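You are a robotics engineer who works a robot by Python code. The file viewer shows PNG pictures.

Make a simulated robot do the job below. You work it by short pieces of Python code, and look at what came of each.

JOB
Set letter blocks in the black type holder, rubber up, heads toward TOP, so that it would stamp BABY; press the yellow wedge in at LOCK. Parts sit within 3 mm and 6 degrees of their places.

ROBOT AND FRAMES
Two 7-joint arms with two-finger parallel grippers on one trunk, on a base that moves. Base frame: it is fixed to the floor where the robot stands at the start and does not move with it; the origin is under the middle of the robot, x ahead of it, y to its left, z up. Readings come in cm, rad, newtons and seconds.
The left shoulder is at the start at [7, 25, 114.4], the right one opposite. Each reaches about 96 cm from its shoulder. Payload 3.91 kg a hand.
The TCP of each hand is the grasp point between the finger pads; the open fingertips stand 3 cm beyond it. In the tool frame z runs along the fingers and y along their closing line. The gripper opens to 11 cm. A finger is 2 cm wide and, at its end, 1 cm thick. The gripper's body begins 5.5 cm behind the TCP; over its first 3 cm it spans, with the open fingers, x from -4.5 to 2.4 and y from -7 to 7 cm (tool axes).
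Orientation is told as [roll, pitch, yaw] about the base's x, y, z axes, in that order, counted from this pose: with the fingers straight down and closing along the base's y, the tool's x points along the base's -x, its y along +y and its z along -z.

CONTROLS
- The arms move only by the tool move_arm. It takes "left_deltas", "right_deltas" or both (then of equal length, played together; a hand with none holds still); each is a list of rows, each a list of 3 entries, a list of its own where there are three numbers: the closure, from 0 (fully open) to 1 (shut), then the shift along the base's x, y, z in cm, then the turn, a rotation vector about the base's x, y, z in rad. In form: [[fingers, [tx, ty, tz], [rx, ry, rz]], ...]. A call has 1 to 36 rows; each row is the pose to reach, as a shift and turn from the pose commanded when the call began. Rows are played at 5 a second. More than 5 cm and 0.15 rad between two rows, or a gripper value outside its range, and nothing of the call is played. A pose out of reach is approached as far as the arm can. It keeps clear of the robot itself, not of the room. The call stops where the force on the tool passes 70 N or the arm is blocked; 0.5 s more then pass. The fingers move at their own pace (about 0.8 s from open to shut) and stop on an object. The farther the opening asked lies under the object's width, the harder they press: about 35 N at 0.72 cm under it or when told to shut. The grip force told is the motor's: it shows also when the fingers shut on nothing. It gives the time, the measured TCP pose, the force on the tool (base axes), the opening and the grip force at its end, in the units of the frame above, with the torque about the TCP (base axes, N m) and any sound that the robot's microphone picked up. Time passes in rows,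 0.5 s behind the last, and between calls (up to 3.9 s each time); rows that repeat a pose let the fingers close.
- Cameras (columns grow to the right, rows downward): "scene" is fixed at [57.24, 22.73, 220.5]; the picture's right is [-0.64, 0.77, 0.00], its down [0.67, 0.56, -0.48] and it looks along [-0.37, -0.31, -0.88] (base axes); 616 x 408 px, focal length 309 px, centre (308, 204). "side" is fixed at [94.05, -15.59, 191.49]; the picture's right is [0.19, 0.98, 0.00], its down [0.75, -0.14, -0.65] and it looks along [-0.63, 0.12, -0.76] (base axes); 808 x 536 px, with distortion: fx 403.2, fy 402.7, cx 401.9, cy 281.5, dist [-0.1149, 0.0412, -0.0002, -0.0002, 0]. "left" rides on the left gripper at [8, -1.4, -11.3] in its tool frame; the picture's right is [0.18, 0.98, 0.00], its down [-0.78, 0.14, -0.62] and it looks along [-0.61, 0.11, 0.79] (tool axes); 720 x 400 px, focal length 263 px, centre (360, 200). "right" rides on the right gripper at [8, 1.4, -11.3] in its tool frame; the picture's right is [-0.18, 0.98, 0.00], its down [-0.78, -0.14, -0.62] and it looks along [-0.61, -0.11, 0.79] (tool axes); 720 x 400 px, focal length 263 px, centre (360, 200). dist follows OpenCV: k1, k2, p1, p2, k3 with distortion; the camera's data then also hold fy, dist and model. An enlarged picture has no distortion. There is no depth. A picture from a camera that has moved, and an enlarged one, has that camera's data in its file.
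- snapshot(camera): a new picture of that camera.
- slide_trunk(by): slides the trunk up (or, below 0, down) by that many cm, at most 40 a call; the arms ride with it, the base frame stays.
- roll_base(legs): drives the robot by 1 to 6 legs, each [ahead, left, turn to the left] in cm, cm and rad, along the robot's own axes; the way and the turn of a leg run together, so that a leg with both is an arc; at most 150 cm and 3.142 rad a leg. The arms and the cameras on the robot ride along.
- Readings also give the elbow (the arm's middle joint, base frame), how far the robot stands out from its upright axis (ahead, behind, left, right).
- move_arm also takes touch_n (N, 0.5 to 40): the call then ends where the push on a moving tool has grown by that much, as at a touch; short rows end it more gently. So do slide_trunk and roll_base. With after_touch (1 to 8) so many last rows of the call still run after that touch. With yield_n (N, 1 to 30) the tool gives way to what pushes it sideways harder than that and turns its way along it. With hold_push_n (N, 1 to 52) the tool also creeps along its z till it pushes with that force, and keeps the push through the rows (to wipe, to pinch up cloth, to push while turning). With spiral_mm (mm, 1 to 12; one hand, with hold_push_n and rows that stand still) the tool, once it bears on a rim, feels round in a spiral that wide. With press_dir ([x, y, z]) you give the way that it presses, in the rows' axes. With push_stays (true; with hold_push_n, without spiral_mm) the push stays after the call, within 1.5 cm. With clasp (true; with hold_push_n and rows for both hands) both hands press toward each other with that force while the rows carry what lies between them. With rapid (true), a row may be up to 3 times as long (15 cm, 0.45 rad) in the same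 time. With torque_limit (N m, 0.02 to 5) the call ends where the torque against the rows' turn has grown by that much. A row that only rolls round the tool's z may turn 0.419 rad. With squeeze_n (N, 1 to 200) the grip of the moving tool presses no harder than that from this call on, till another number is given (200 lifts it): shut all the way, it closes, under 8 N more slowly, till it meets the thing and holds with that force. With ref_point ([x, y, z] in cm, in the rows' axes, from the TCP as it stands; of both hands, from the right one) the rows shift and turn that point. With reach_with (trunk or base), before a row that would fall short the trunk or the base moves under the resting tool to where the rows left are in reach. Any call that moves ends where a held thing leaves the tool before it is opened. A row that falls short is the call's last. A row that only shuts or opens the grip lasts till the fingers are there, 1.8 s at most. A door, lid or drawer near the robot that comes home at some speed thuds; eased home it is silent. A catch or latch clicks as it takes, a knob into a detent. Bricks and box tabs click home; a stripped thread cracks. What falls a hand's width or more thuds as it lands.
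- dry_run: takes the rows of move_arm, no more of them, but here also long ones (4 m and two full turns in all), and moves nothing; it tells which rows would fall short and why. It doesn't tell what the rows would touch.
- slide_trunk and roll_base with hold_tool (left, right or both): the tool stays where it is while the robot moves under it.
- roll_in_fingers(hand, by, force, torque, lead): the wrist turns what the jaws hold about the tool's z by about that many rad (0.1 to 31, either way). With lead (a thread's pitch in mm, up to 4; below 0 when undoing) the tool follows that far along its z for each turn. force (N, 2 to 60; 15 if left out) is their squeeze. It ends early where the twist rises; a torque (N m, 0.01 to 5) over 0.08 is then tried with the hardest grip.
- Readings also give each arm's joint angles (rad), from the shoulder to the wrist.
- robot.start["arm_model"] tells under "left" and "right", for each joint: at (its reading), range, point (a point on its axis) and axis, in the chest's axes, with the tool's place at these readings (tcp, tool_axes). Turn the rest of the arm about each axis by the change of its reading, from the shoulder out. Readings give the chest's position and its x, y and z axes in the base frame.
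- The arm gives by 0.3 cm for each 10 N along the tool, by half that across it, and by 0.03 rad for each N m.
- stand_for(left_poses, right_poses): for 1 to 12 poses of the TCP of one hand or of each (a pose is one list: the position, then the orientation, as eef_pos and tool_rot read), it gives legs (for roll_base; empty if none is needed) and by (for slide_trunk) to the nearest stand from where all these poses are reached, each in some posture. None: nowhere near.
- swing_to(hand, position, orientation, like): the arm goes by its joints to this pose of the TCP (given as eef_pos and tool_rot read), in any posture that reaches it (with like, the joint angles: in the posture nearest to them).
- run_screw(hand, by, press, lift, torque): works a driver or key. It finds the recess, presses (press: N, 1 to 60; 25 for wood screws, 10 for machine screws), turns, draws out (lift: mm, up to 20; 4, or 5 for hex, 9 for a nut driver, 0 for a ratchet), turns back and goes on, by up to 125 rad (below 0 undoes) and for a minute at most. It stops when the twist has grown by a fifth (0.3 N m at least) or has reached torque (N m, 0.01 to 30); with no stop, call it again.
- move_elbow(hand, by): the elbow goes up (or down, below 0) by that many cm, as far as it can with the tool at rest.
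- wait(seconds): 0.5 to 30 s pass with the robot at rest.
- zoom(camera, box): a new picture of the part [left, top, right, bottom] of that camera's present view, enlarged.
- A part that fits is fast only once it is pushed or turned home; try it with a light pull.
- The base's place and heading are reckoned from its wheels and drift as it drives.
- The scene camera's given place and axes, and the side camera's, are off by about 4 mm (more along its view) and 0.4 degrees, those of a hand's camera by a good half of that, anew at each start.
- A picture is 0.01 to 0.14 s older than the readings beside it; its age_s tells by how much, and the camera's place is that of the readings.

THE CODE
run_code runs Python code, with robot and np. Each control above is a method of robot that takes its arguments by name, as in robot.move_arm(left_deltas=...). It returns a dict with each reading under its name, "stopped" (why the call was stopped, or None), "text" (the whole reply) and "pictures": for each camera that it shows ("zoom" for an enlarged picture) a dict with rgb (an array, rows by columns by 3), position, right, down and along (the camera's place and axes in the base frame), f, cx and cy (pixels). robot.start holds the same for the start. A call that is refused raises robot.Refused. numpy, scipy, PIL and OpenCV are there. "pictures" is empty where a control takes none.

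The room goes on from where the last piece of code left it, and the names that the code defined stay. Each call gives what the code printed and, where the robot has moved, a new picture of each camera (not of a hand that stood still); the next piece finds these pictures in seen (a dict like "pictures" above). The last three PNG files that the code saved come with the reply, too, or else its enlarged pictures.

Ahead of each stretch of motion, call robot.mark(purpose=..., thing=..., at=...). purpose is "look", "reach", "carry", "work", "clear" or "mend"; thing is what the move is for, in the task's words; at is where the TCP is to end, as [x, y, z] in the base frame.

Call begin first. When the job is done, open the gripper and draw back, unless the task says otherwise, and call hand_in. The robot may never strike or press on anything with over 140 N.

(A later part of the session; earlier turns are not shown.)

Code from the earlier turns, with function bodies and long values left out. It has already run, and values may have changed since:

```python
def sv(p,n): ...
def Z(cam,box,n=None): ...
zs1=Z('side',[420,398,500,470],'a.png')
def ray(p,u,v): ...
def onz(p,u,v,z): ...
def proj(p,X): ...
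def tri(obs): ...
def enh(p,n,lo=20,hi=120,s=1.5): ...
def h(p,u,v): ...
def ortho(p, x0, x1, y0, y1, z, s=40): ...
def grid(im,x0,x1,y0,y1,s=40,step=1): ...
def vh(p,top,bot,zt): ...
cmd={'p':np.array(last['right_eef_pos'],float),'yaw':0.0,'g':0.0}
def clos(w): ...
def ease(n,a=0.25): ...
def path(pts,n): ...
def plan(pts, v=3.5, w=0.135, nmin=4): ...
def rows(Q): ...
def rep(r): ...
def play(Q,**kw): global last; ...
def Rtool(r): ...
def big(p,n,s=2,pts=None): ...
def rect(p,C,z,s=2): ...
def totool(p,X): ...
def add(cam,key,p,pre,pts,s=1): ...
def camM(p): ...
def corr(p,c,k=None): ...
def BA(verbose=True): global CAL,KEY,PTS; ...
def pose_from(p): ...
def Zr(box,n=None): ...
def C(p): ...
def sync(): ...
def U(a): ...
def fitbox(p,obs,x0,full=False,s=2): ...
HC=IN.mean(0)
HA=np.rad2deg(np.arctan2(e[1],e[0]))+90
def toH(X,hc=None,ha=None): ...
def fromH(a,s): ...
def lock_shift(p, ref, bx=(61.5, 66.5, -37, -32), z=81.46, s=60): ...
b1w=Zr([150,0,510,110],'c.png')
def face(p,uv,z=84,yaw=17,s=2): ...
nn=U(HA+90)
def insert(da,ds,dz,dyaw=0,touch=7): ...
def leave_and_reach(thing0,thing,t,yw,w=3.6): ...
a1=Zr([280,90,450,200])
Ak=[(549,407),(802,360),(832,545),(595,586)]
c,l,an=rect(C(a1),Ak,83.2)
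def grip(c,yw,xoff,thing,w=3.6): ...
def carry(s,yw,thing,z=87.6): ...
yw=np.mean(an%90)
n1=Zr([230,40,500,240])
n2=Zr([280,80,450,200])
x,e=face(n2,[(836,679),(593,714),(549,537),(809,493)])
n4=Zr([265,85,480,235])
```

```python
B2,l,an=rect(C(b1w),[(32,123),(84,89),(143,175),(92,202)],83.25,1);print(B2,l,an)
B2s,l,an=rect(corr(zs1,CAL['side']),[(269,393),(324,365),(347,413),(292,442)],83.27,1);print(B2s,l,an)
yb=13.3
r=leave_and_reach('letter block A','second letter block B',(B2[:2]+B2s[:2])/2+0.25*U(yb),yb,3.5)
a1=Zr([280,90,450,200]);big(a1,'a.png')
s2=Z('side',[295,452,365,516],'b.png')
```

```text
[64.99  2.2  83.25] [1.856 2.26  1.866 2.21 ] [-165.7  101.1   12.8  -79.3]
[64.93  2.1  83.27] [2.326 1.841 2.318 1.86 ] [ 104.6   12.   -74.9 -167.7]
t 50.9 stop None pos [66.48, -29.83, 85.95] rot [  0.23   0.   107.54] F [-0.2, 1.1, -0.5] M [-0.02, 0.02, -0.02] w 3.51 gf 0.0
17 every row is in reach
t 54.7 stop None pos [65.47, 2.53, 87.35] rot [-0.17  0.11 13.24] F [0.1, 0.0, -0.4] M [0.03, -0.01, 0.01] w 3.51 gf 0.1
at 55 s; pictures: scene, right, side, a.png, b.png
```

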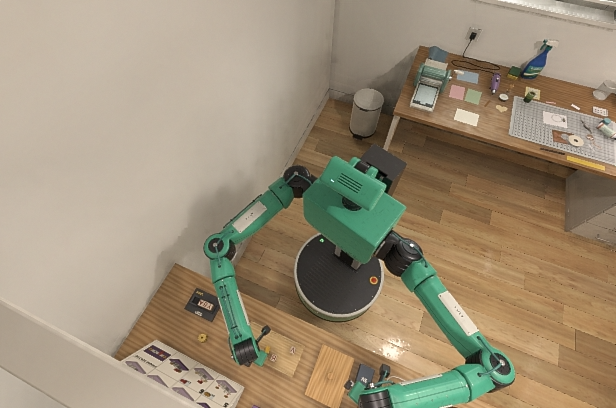

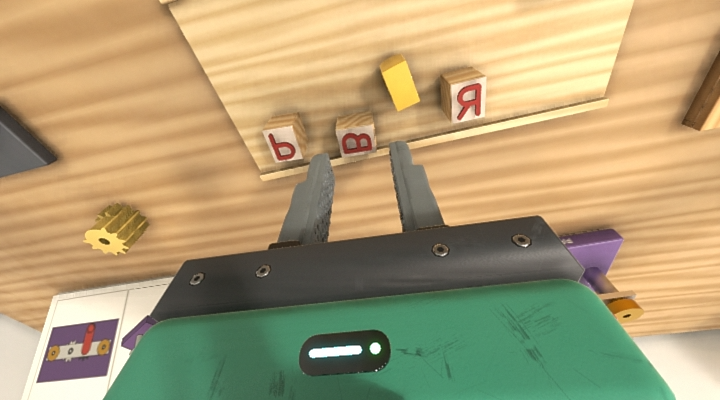

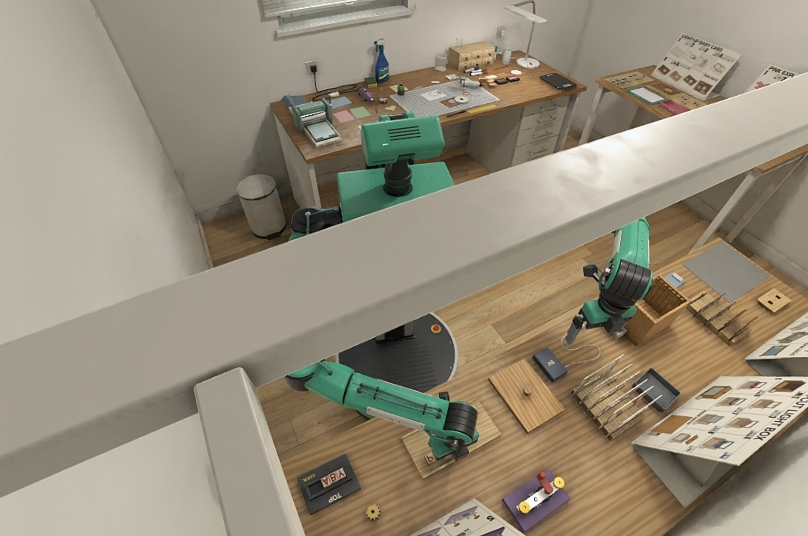

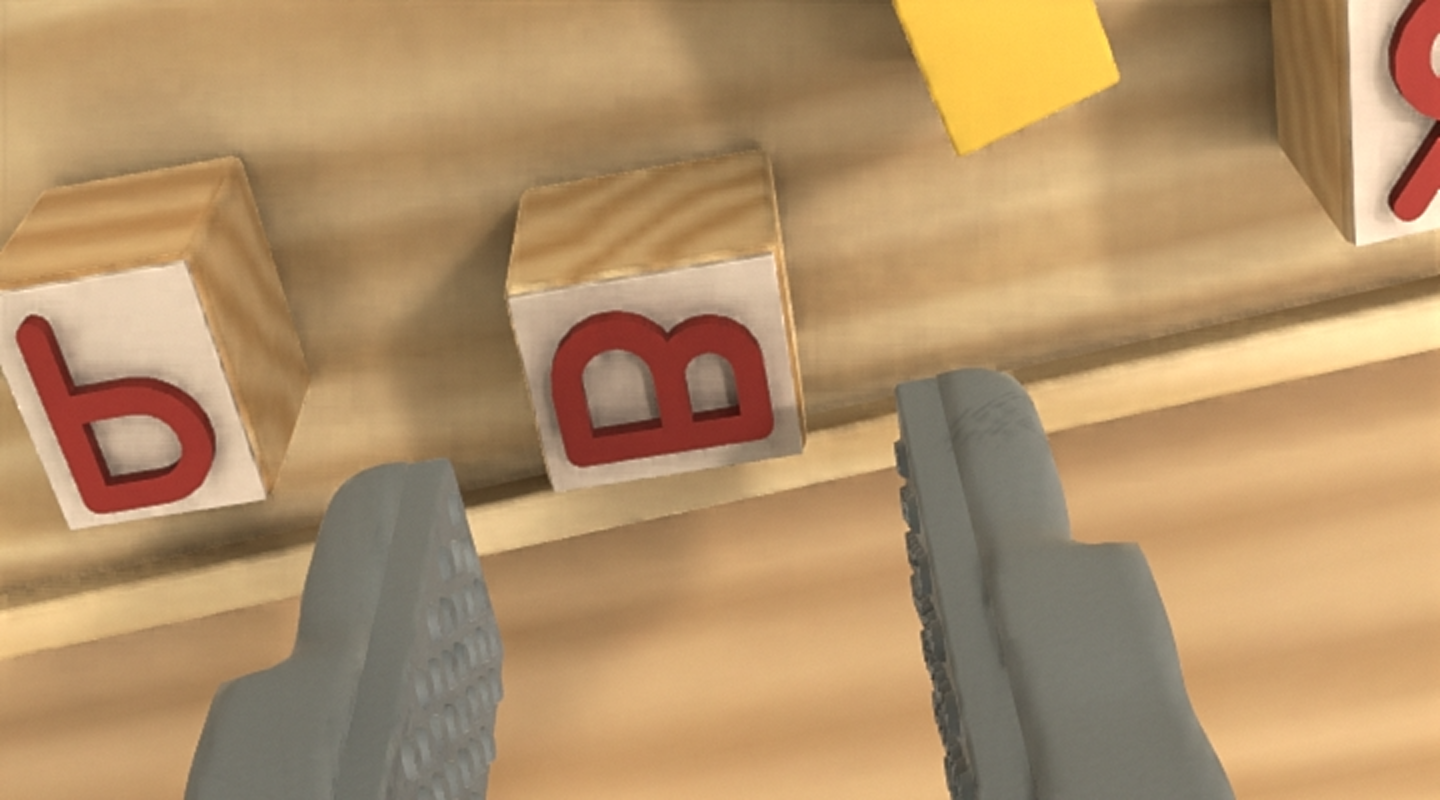

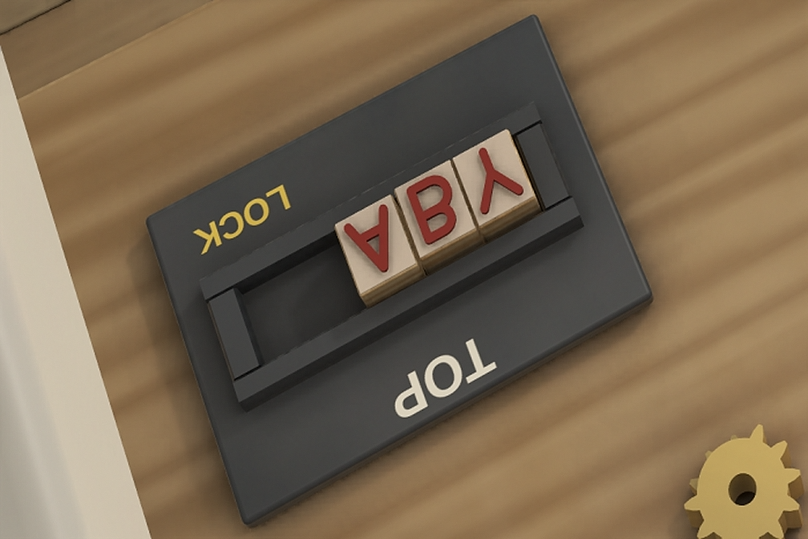

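```python
Bk=[(510,298),(772,254),(801,452),(556,492)]
x,e=face(a1,Bk,83.3,103);print(x,e,totool(a1,x[:3]),a1['tcp'])
c,l,an=rect(C(a1),Bk,(83.2+x[2])/2);print(c,l,an,totool(a1,c))
wq=Zr([350,45,450,120]);
grip(c,x[3]-90,0.25,'second letter block B',3.5)
r=carry(2.3+0.25+0.5,HA-90,'second letter block B')
n2=Zr([280,80,450,200]);big(n2,'b.png')
n1=Zr([230,20,500,220]);enh(n1,'a.png',15,160,2)
```

```text
[ 64.966   2.121  83.161 103.129  -0.001   0.001] 0.3521969603873595 [ 0.561 -0.243  4.374] [65.464  2.503 87.533]
[64.96  2.12 83.18] [2.289 1.902 2.289 1.918] [ 103.2   12.8  -76.4 -167.2] [ 0.568 -0.243  4.355]
sync [65.464  2.503 87.533] [-0.16   0.154 13.462] was [65.203  2.208 87.6  ] 13.300000000000004
t 56.6 stop None pos [65.04, 2.27, 85.13] rot [-0.17  0.11 13.18] F [-0.2, -0.5, 0.6] M [0.02, 0.01, -0.01] w 2.32 gf 14.0
22 every row is in reach
t 61.3 stop None pos [67.17, -32.59, 87.68] rot [ -0.29   0.06 -72.54] F [-0.9, 1.2, 0.1] M [-0.03, 0.03, -0.01] w 2.32 gf 13.8
[35.9, -52.61, 111.18] -60.864980278868956 [73.3, 29.0, 68.6, 59.8]
at 61 s; pictures: scene, right, side, b.png, a.png
```

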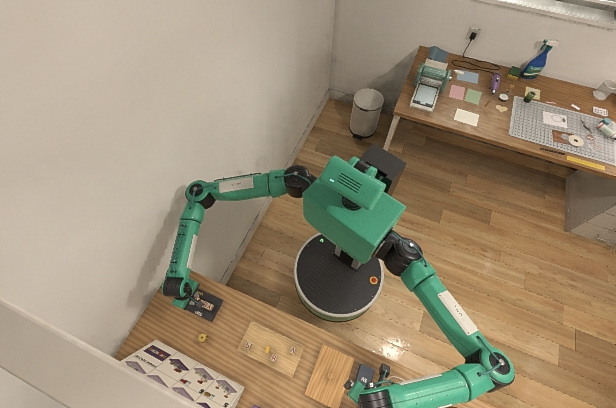

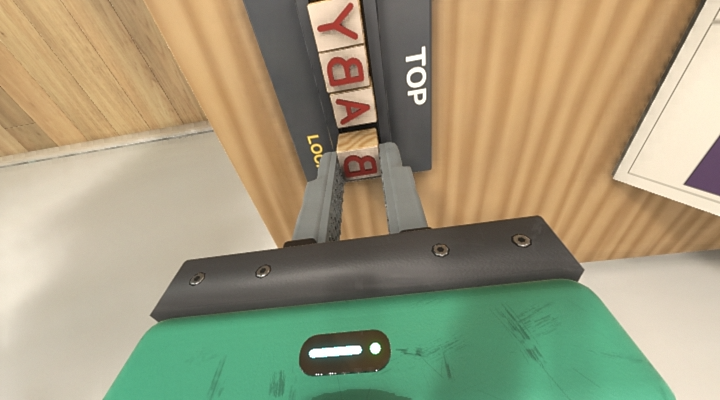

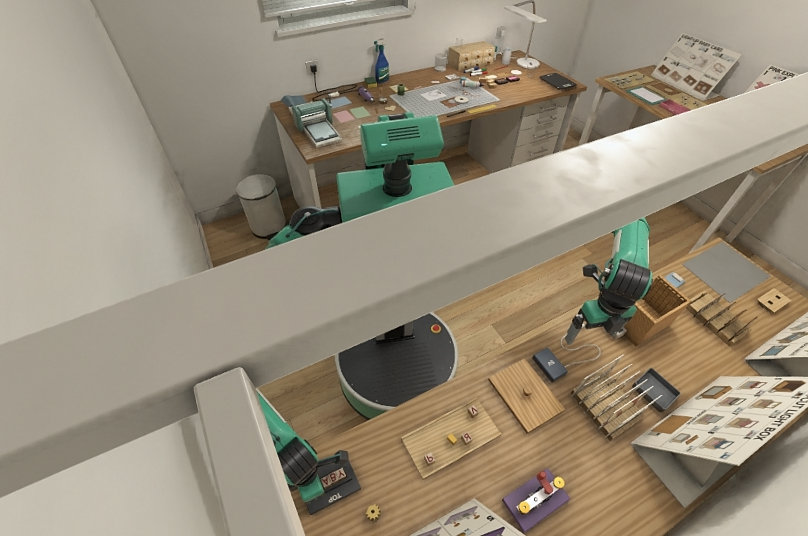

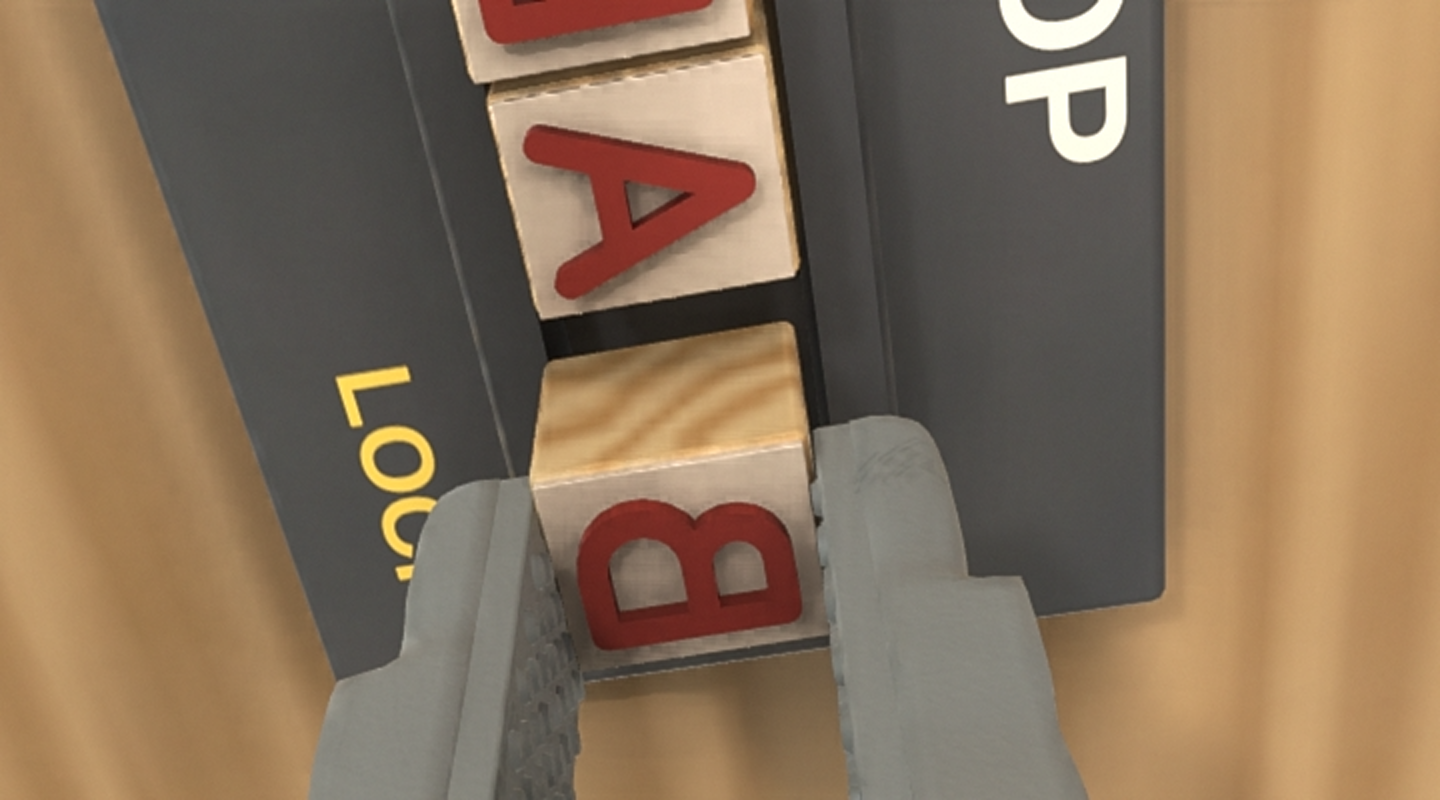

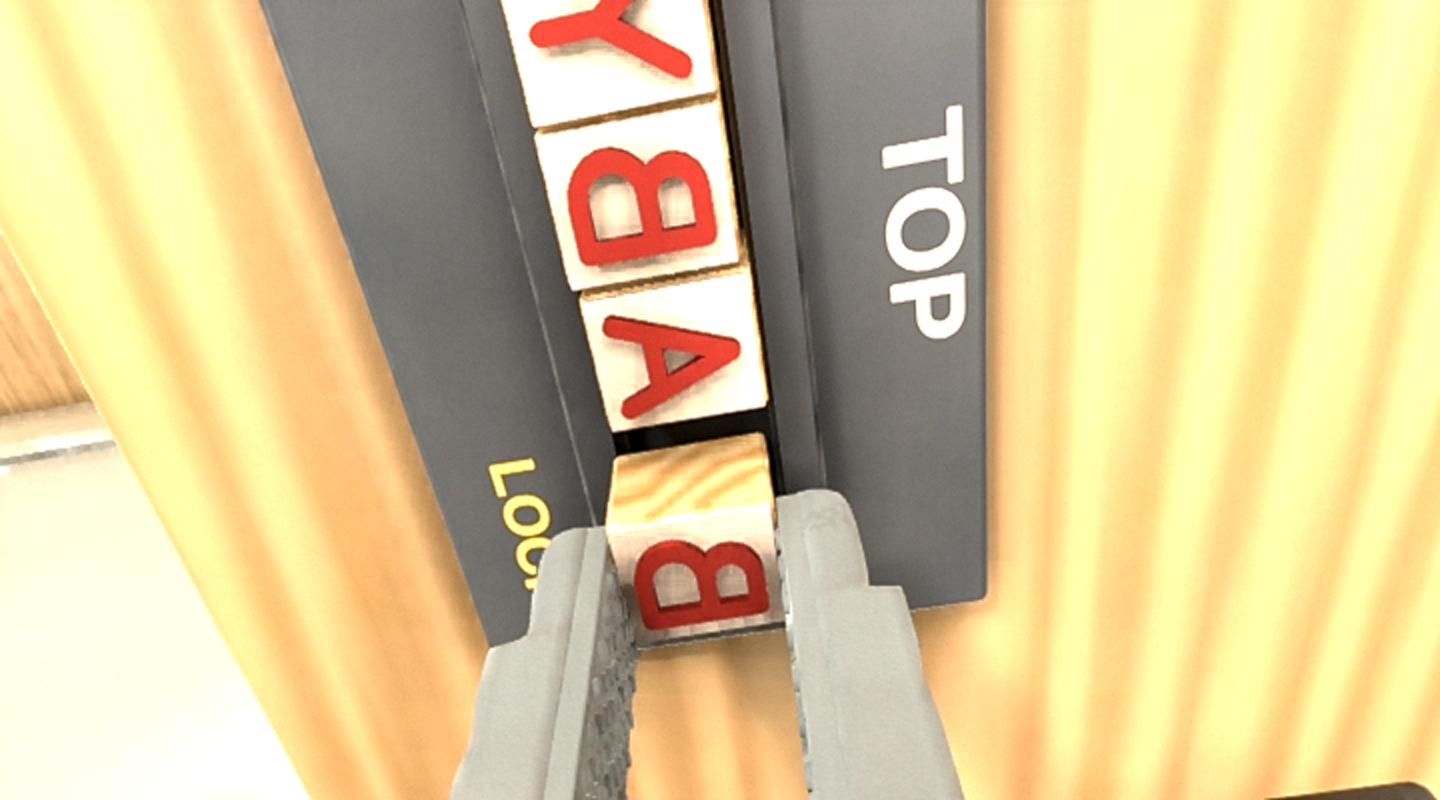

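```python
xa,e=face(n2,[(493,104),(762,53),(794,275),(542,320)]);print('A',toH(xa),xa[3],e)
x,e=face(n2,[(535,490),(802,443),(831,635),(582,672)]);print('B',toH(x),x[3],e)
for n,p,uv,z in [('near edge',n2,(544,340),0),('far edge',n2,(815,330),0),('L',n2,(335,376),-1.066),('B1 end',n2,(610,58),1.27)]:
    print(n,toH(onz(C(p),uv[0]/2,uv[1]/2,HC[2]+z)))
print('bottom',[toH(onz(C(n2),u/2,v/2,x[2]-2.4)) for u,v in [(544,362),(793,319)]])
print('tcp',toH(n2['tcp']))
S2=corr(s2,CAL['side'])
print('side view',[toH(onz(S2,u,v,HC[2]+1.27)) for u,v in [(508,129),(533,194),(337,224),(363,293)]])
```

```text
A [-0.012  0.384  1.329] 17.544009922980933 0.4794155615342516
B [-0.122  3.038  3.118] 17.775252728524908 0.40235049892807584
near edge [-1.396  2.093  0.   ]
far edge [1.262 2.445 0.   ]
L [-3.853  2.549 -1.066]
B1 end [-0.12  -0.741  1.27 ]
bottom [array([-1.332,  2.013,  0.718]), array([1.069, 1.991, 0.718])]
tcp [-0.025  3.267  5.137]
side view [array([-1.188, -4.747,  1.27 ]), array([ 1.027, -4.712,  1.27 ]), array([-1.11 ,  1.236,  1.27 ]), array([1.188, 1.21 , 1.27 ])]
at 61 s; pictures: none, as the robot has not moved
```

```python
r=insert(0.06,-0.76,1.8,-0.5)
n4=Zr([230,0,500,190]);big(n4,'a.png');print(toH(n4['tcp']))
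```

```text
sync [ 67.287 -32.574  87.654] [ -0.162   0.072 -72.345] was [ 67.248 -32.359  87.6  ] -72.8248530282627
t 63.0 stop None pos [67.0, -31.78, 85.94] rot [ -0.11   0.06 -73.34] F [-1.1, 0.5, 4.6] M [0.07, 0.03, 0.04] w 2.32 gf 13.7
[-0.006  2.36   3.305]
at 63 s; pictures: scene, right, side, a.png
```

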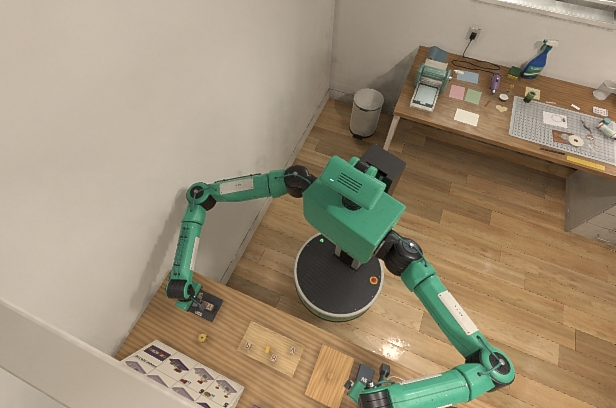

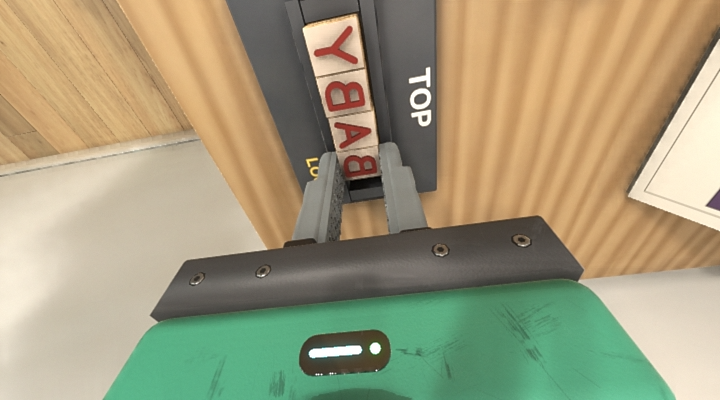

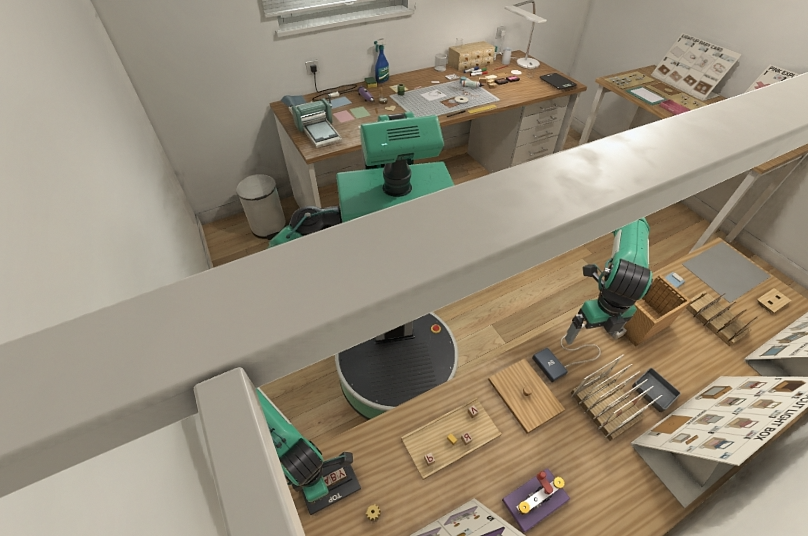

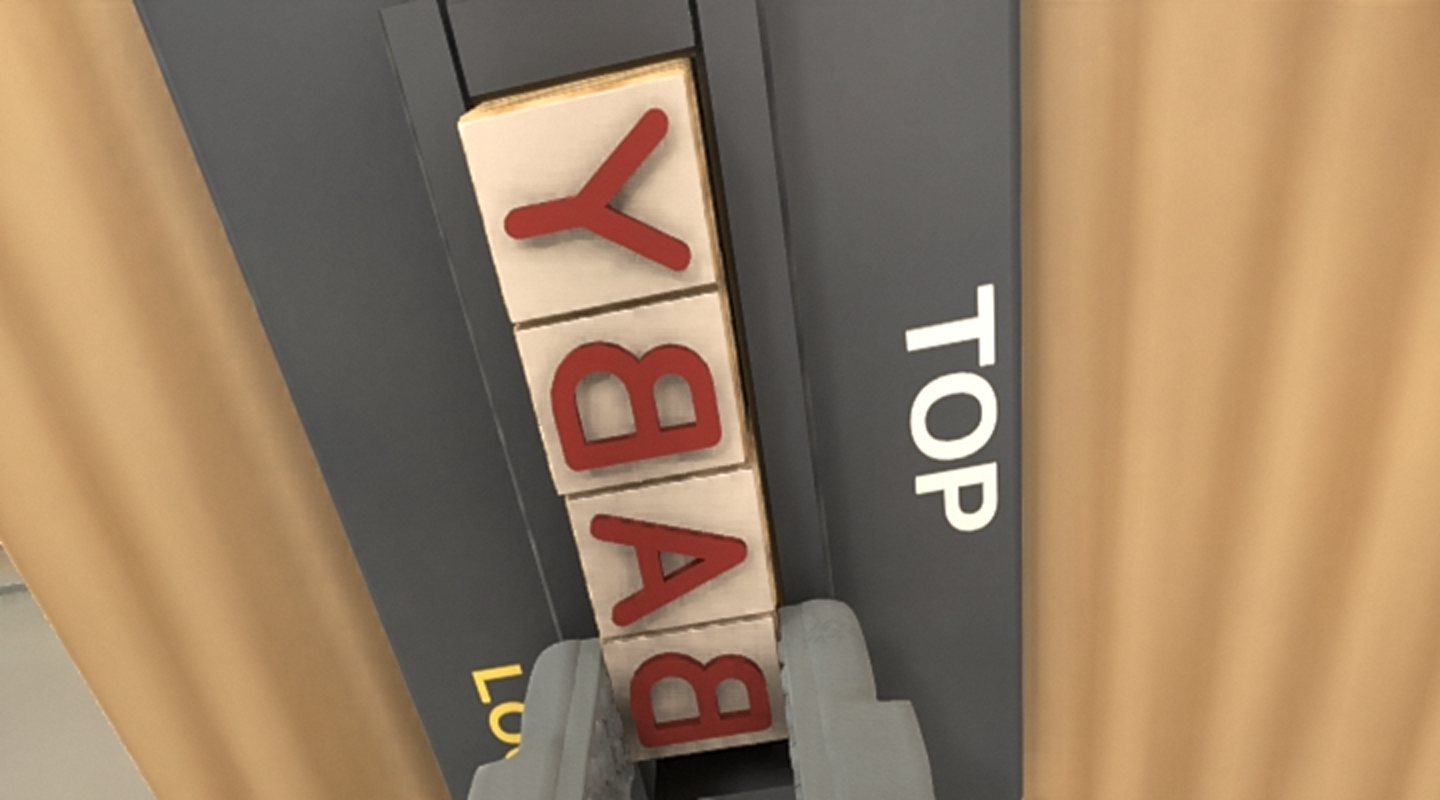

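```python
Wc=np.mean([PTS['W%d'%i] for i in range(4)],0);print(Wc)
yw_=-60.1
r=leave_and_reach('second letter block B','yellow wedge',Wc[:2]+0.42*U(yw_),yw_,3.6)
a1=Zr([280,90,450,200]);big(a1,'a.png')
s3=Z('side',[295,452,365,516]);enh(s3,'b.png',15,200,2)
s4=Z('scene',[183,286,225,320]);enh(s4,'c.png',15,200,2)
```

```text
[61.428  4.459 83.288]
t 64.0 stop None pos [66.9, -31.8, 85.93] rot [ -0.17   0.06 -73.34] F [0.3, 0.2, -0.3] M [0.02, -0.02, 0.0] w 3.61 gf 0.1
17 every row is in reach
t 67.7 stop None pos [61.55, 4.5, 87.59] rot [ -0.11  -0.17 -60.62] F [-0.4, 0.7, -0.4] M [0.03, -0.05, 0.01] w 3.61 gf 0.1
at 68 s; pictures: scene, right, side, a.png, b.png, c.png
```

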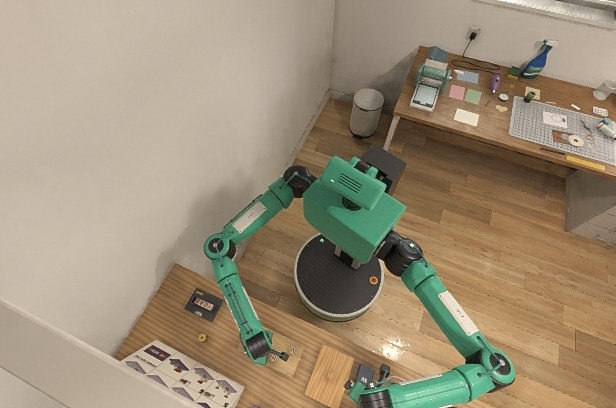

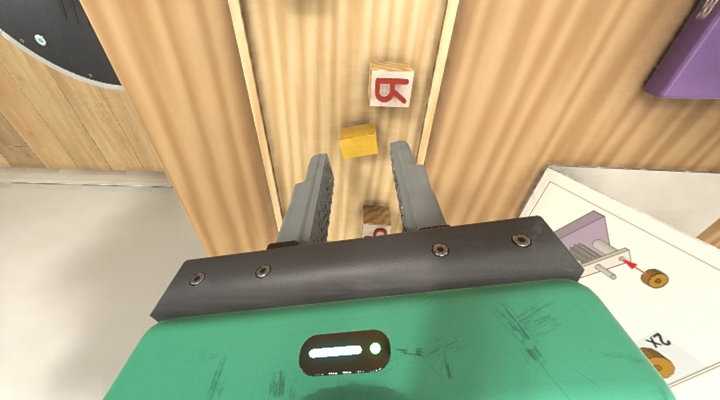

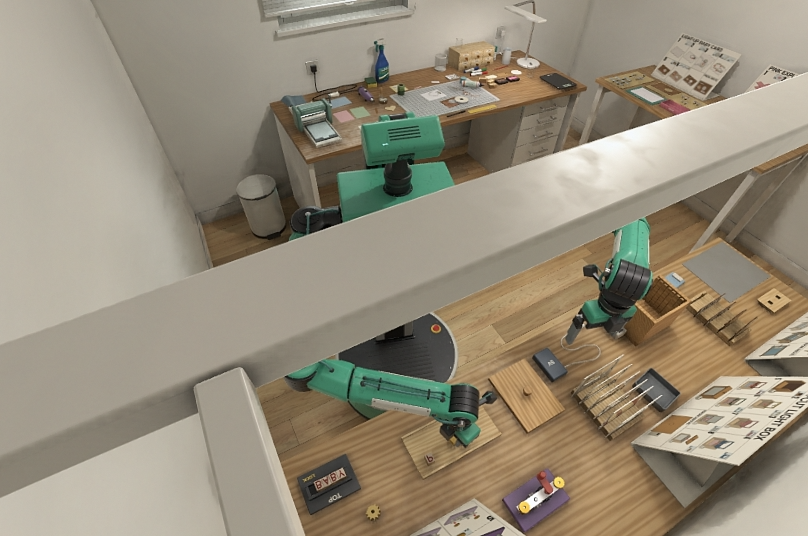

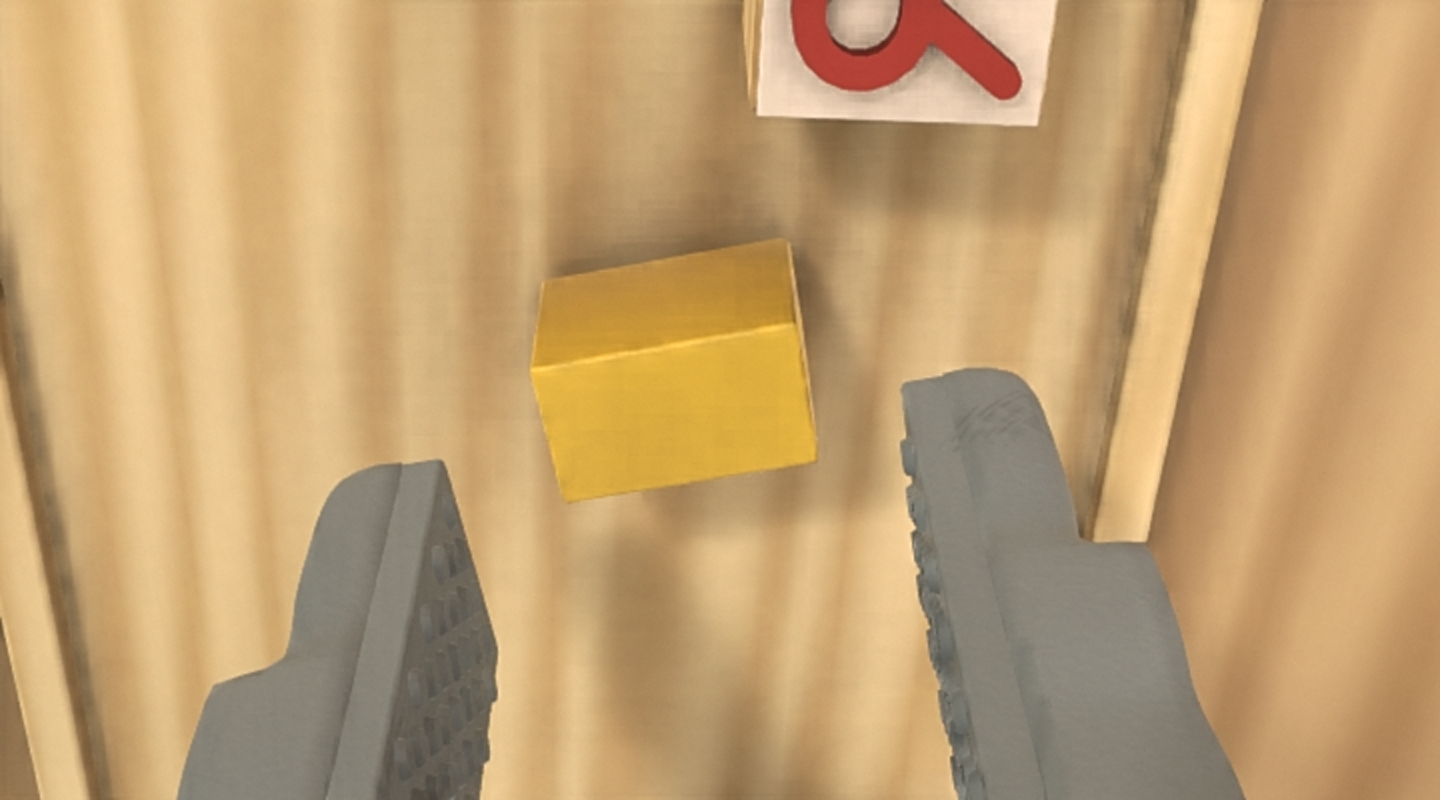

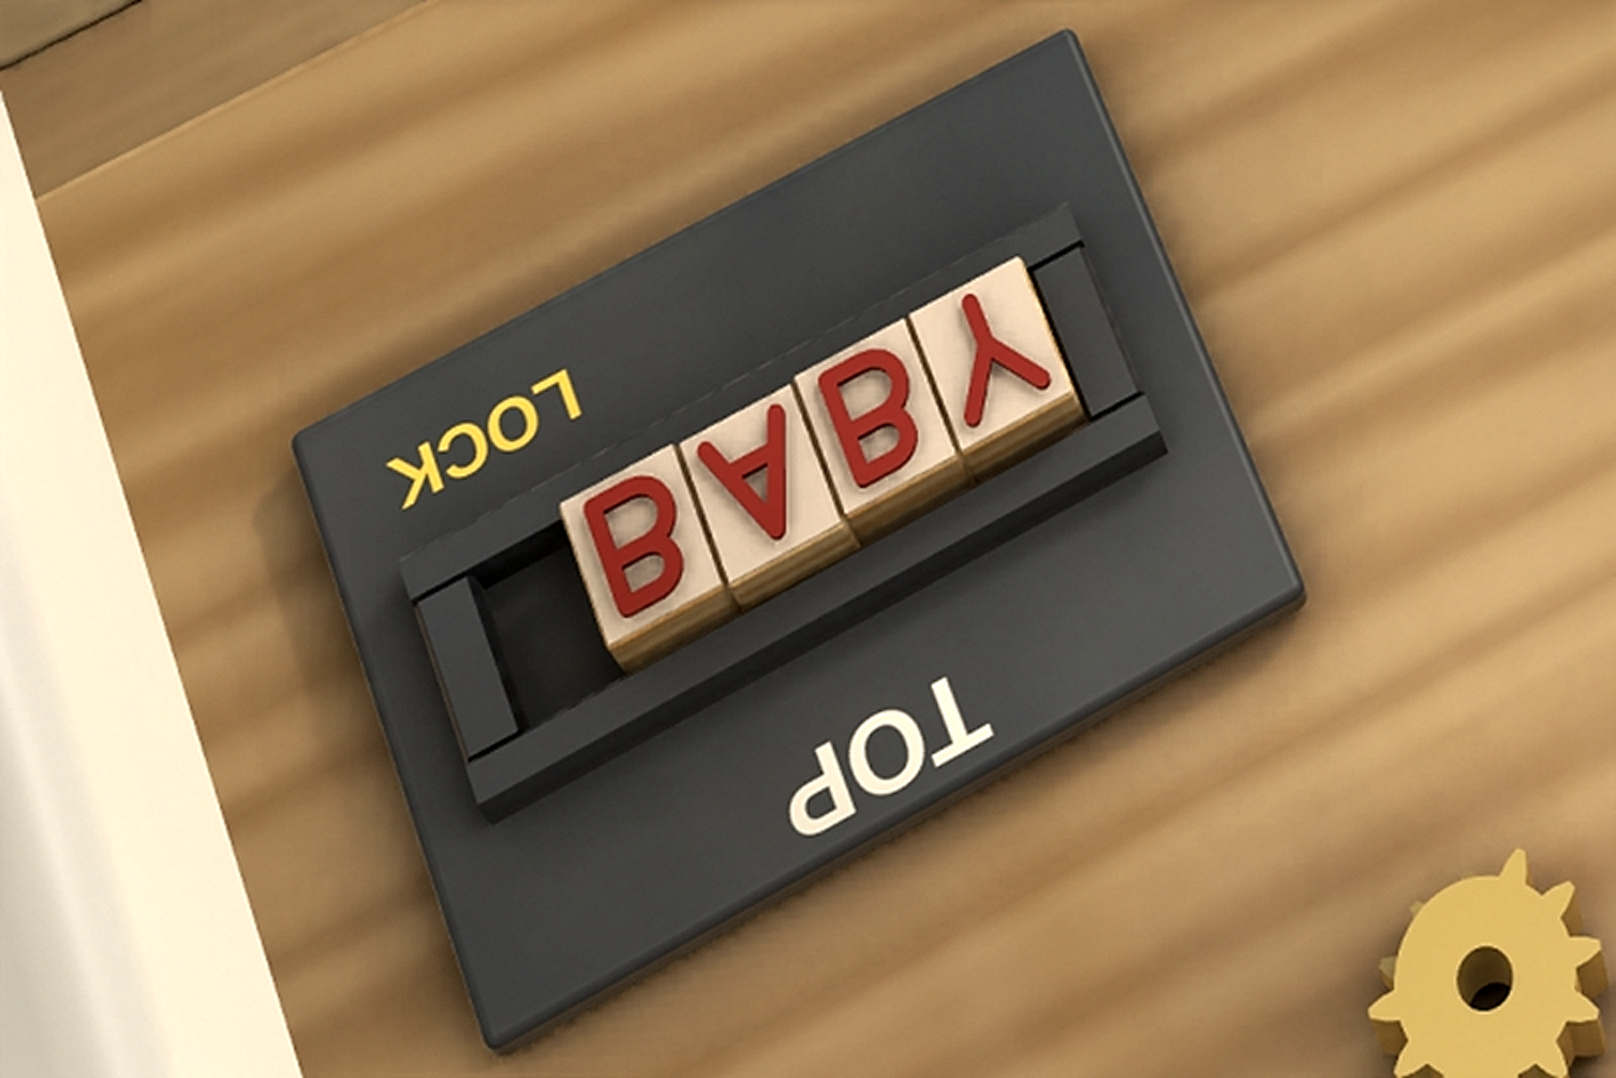

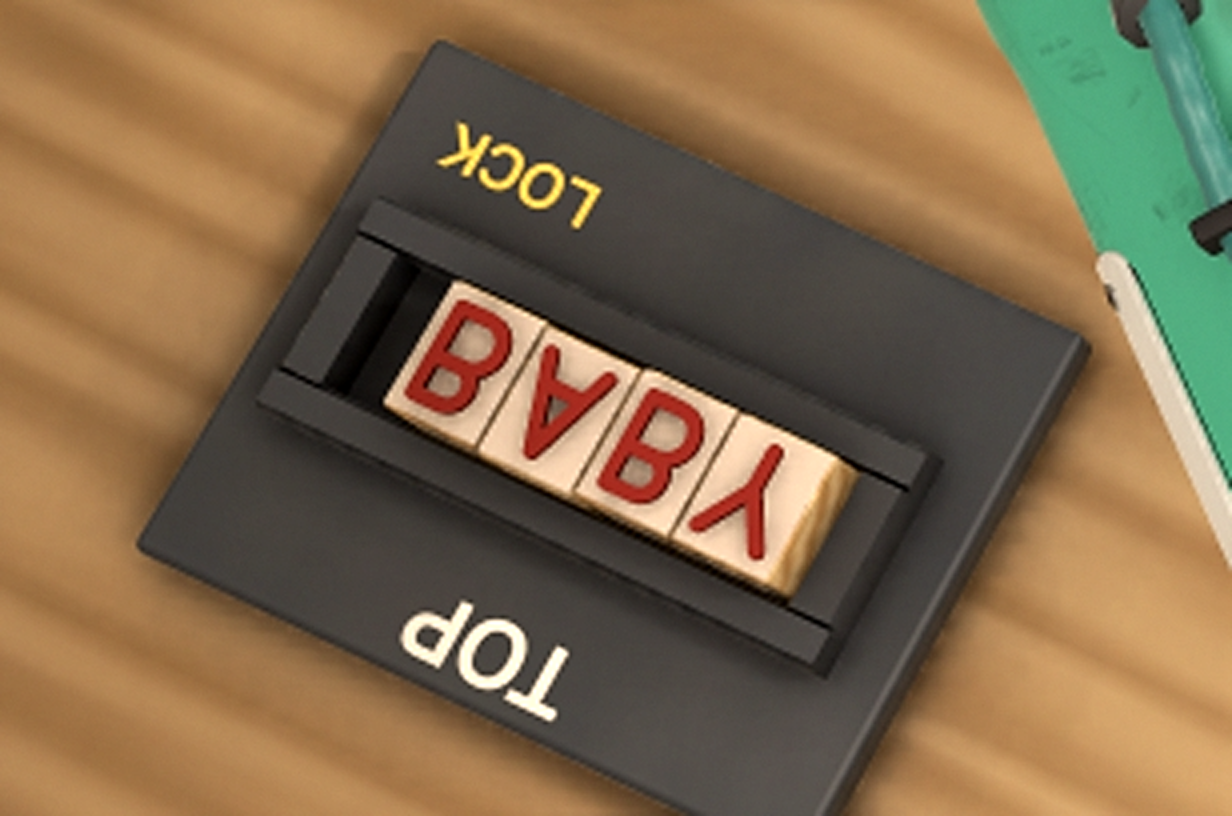

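```python
S3=corr(s3,CAL['side'])
print('row ends',[toH(onz(S3,u/2,v/2,HC[2]+1.27)) for u,v in [(1019,257),(1072,387),(560,503),(610,645)]])
print('wall top',[toH(onz(S3,u/2,v/2,HC[2])) for u,v in [(468,575),(519,733),(1033,268),(1093,416)]],'foot',toH(onz(S3,505/2,660/2,HC[2]-1.15)))
Wk=[(531,371),(797,321),(817,461),(566,503)]
c,l,an=rect(C(a1),Wk,83.22);print(c,l,an,totool(a1,c))
grip(c,np.mean(an%90)-90,0.42,'yellow wedge',3.6)
r=carry(4.06+0.42+0.1,HA-90,'yellow wedge',z=88.7)
n2=Zr([280,80,450,200]);big(n2,'b.png')
n3=Z('scene',[175,282,225,322]);big(n3,'c.png')
```

```text
row ends [array([-1.179, -4.797,  1.27 ]), array([ 1.059, -4.804,  1.27 ]), array([-1.201,  3.141,  1.27 ]), array([1.125, 3.137, 1.27 ])]
wall top [array([-1.265,  4.911,  0.   ]), array([1.293, 4.948, 0.   ]), array([-1.288, -4.935,  0.   ]), array([ 1.276, -4.936,  0.   ])] foot [-0.131  4.899 -1.15 ]
[61.4   4.53 83.22] [2.39  1.383 2.356 1.353] [  30.5  -61.1 -150.2  120.3] [ 0.167 -0.157  4.366]
sync [61.627  4.468 87.585] [ -0.136  -0.014 -60.586] was [61.638  4.095 87.6  ] -60.1
t 69.7 stop None pos [61.55, 3.98, 85.32] rot [ -0.11  -0.17 -59.99] F [0.0, -0.6, -0.2] M [0.01, 0.01, 0.0] w 2.32 gf 13.8
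23 every row is in reach
t 74.8 stop None pos [67.37, -34.13, 88.72] rot [ -0.17  -0.17 -72.99] F [0.5, 0.2, -0.1] M [-0.01, -0.02, 0.03] w 2.32 gf 12.9
[35.53, -53.07, 111.37] -61.19520863566566 [73.6, 29.0, 68.7, 60.2]
at 75 s; pictures: scene, right, side, b.png, c.png
```

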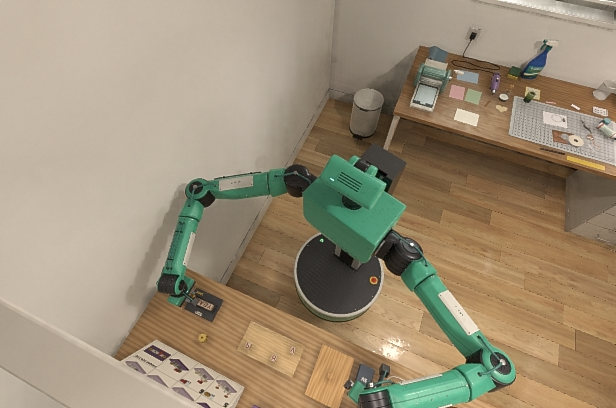

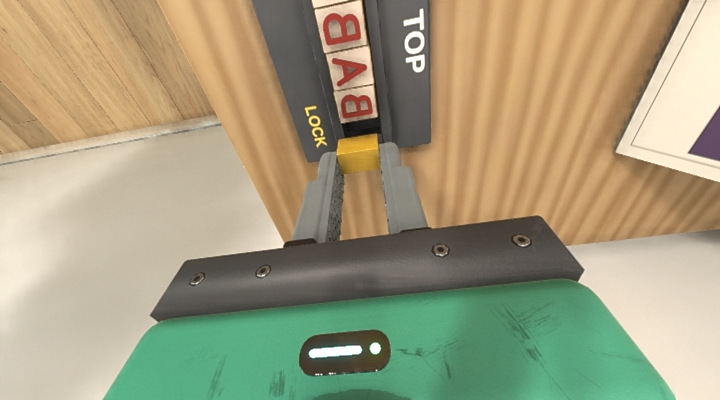

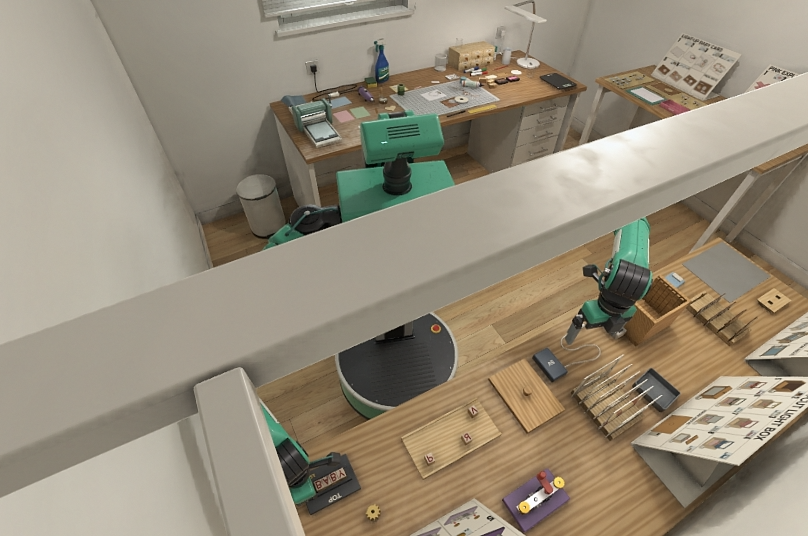

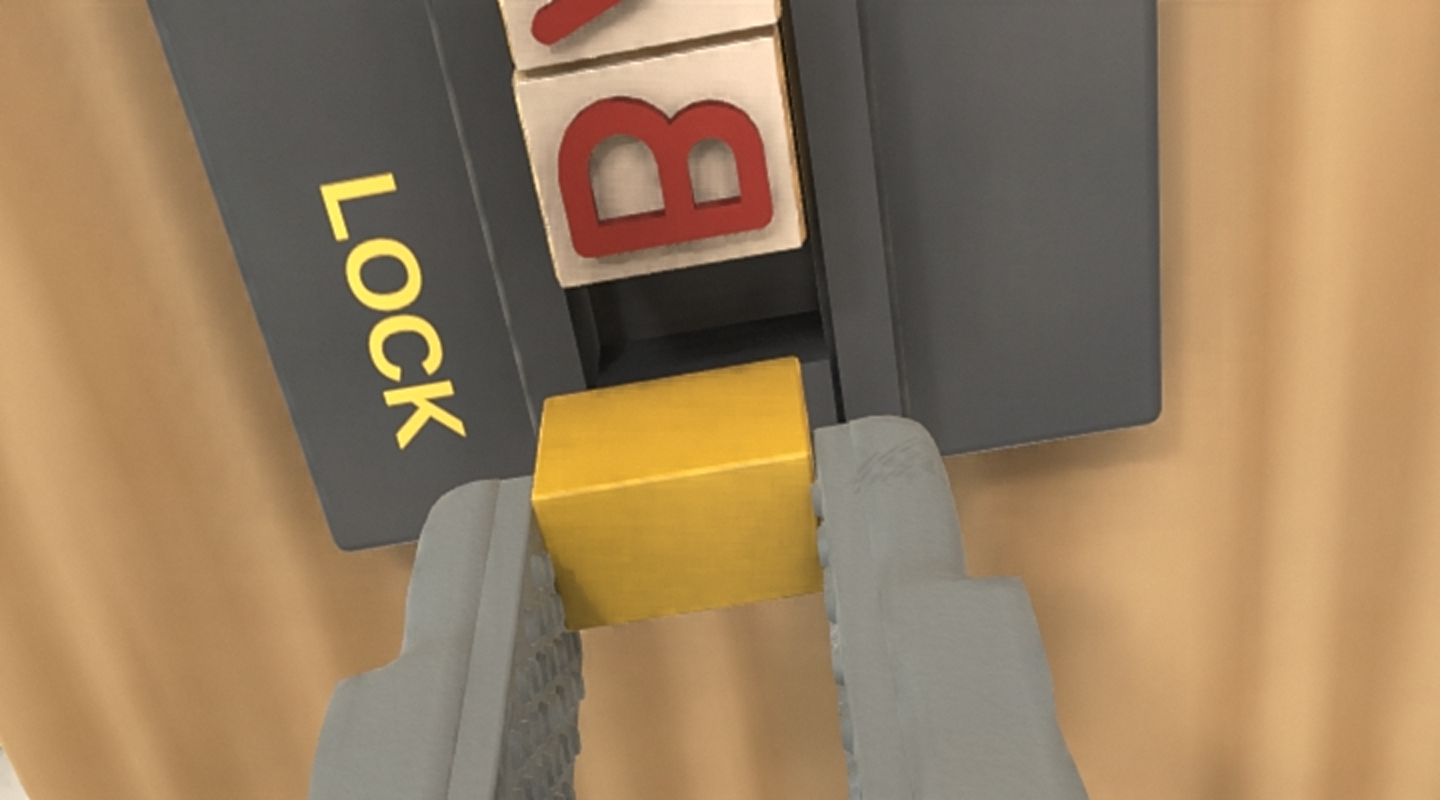

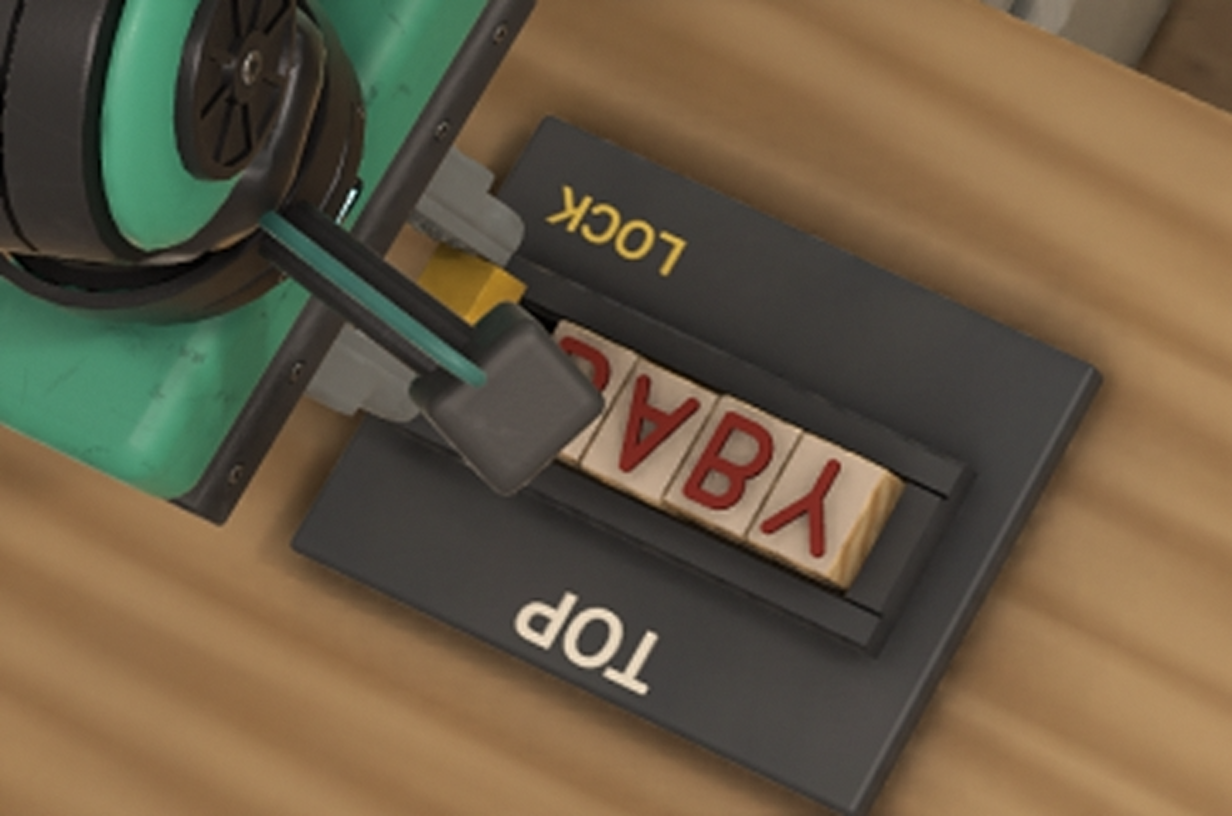

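```python
xb,e=face(n2,[(518,83),(772,36),(801,246),(564,288)]);print('B',toH(xb),xb[3],e)
WC=[(-1.19,.69,0),(1.19,.69,0),(1.19,-.69,0),(-1.19,-.69,0)]
x,e=fitbox(C(n2),list(zip(WC,[(533,502),(808,453),(829,590),(567,631)])),[67,-34,86.5,17]);print('W',toH(x),x[3],e,totool(n2,x[:3]))
for n,p,uv,z in [('near edge',n2,(576,340),0),('far edge',n2,(825,310),0),('L',n2,(319,186),-1.066),('end wall top',n2,(828,359),0),('end wall foot',n2,(720,326),-1.15)]:
    print(n,toH(onz(C(p),uv[0]/2,uv[1]/2,HC[2]+z)))
print('tcp',toH(n2['tcp']))
```

```text
B [-0.14   2.164  1.387] 16.925982407969396 0.3340723871856828
W [-0.378  4.524  4.177] 17.53045924023855 0.6296823743814929 [ 0.35  -0.099  2.117]
near edge [-1.495  4.233  0.   ]
far edge [1.145 4.375 0.   ]
L [-3.963  2.501 -1.066]
end wall top [1.105 4.922 0.   ]
end wall foot [-0.034  4.838 -1.15 ]
tcp [-0.268  4.873  6.294]
at 75 s; pictures: none, as the robot has not moved
```

```python
sync();p=cmd['p'].copy();yw=cmd['yaw']-0.3
t=p[:2]+0.19*U(HA)-0.45*U(HA-90)
robot.mark(purpose='carry',thing='yellow wedge',at=[t[0],t[1],85.9])
Q=[[*(p[:2]+(t-p[:2])*f),p[2]-d,yw,0] for f,d in [(.5,.25),(.85,.65),(1,1.1),(1,1.55),(1,2.0),(1,2.4),(1,2.7),(1,2.9)]]
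r=play(Q,touch_n=9,squeeze_n=30)
n4=Zr([280,80,450,200]);big(n4,'a.png');print(toH(n4['tcp']))
```

```text
sync [ 67.53  -34.18   88.811] [ -0.294  -0.026 -72.902] was [ 67.699 -33.821  88.7  ] -72.8248530282627
t 76.9 stop None pos [67.66, -33.71, 85.89] rot [  0.    -0.11 -72.99] F [-2.5, -2.4, 4.4] M [-0.1, 0.07, 0.04] w 2.3 gf 26.4
heard: snap
[0.118 4.625 3.43 ]
at 77 s; pictures: scene, right, side, a.png
```

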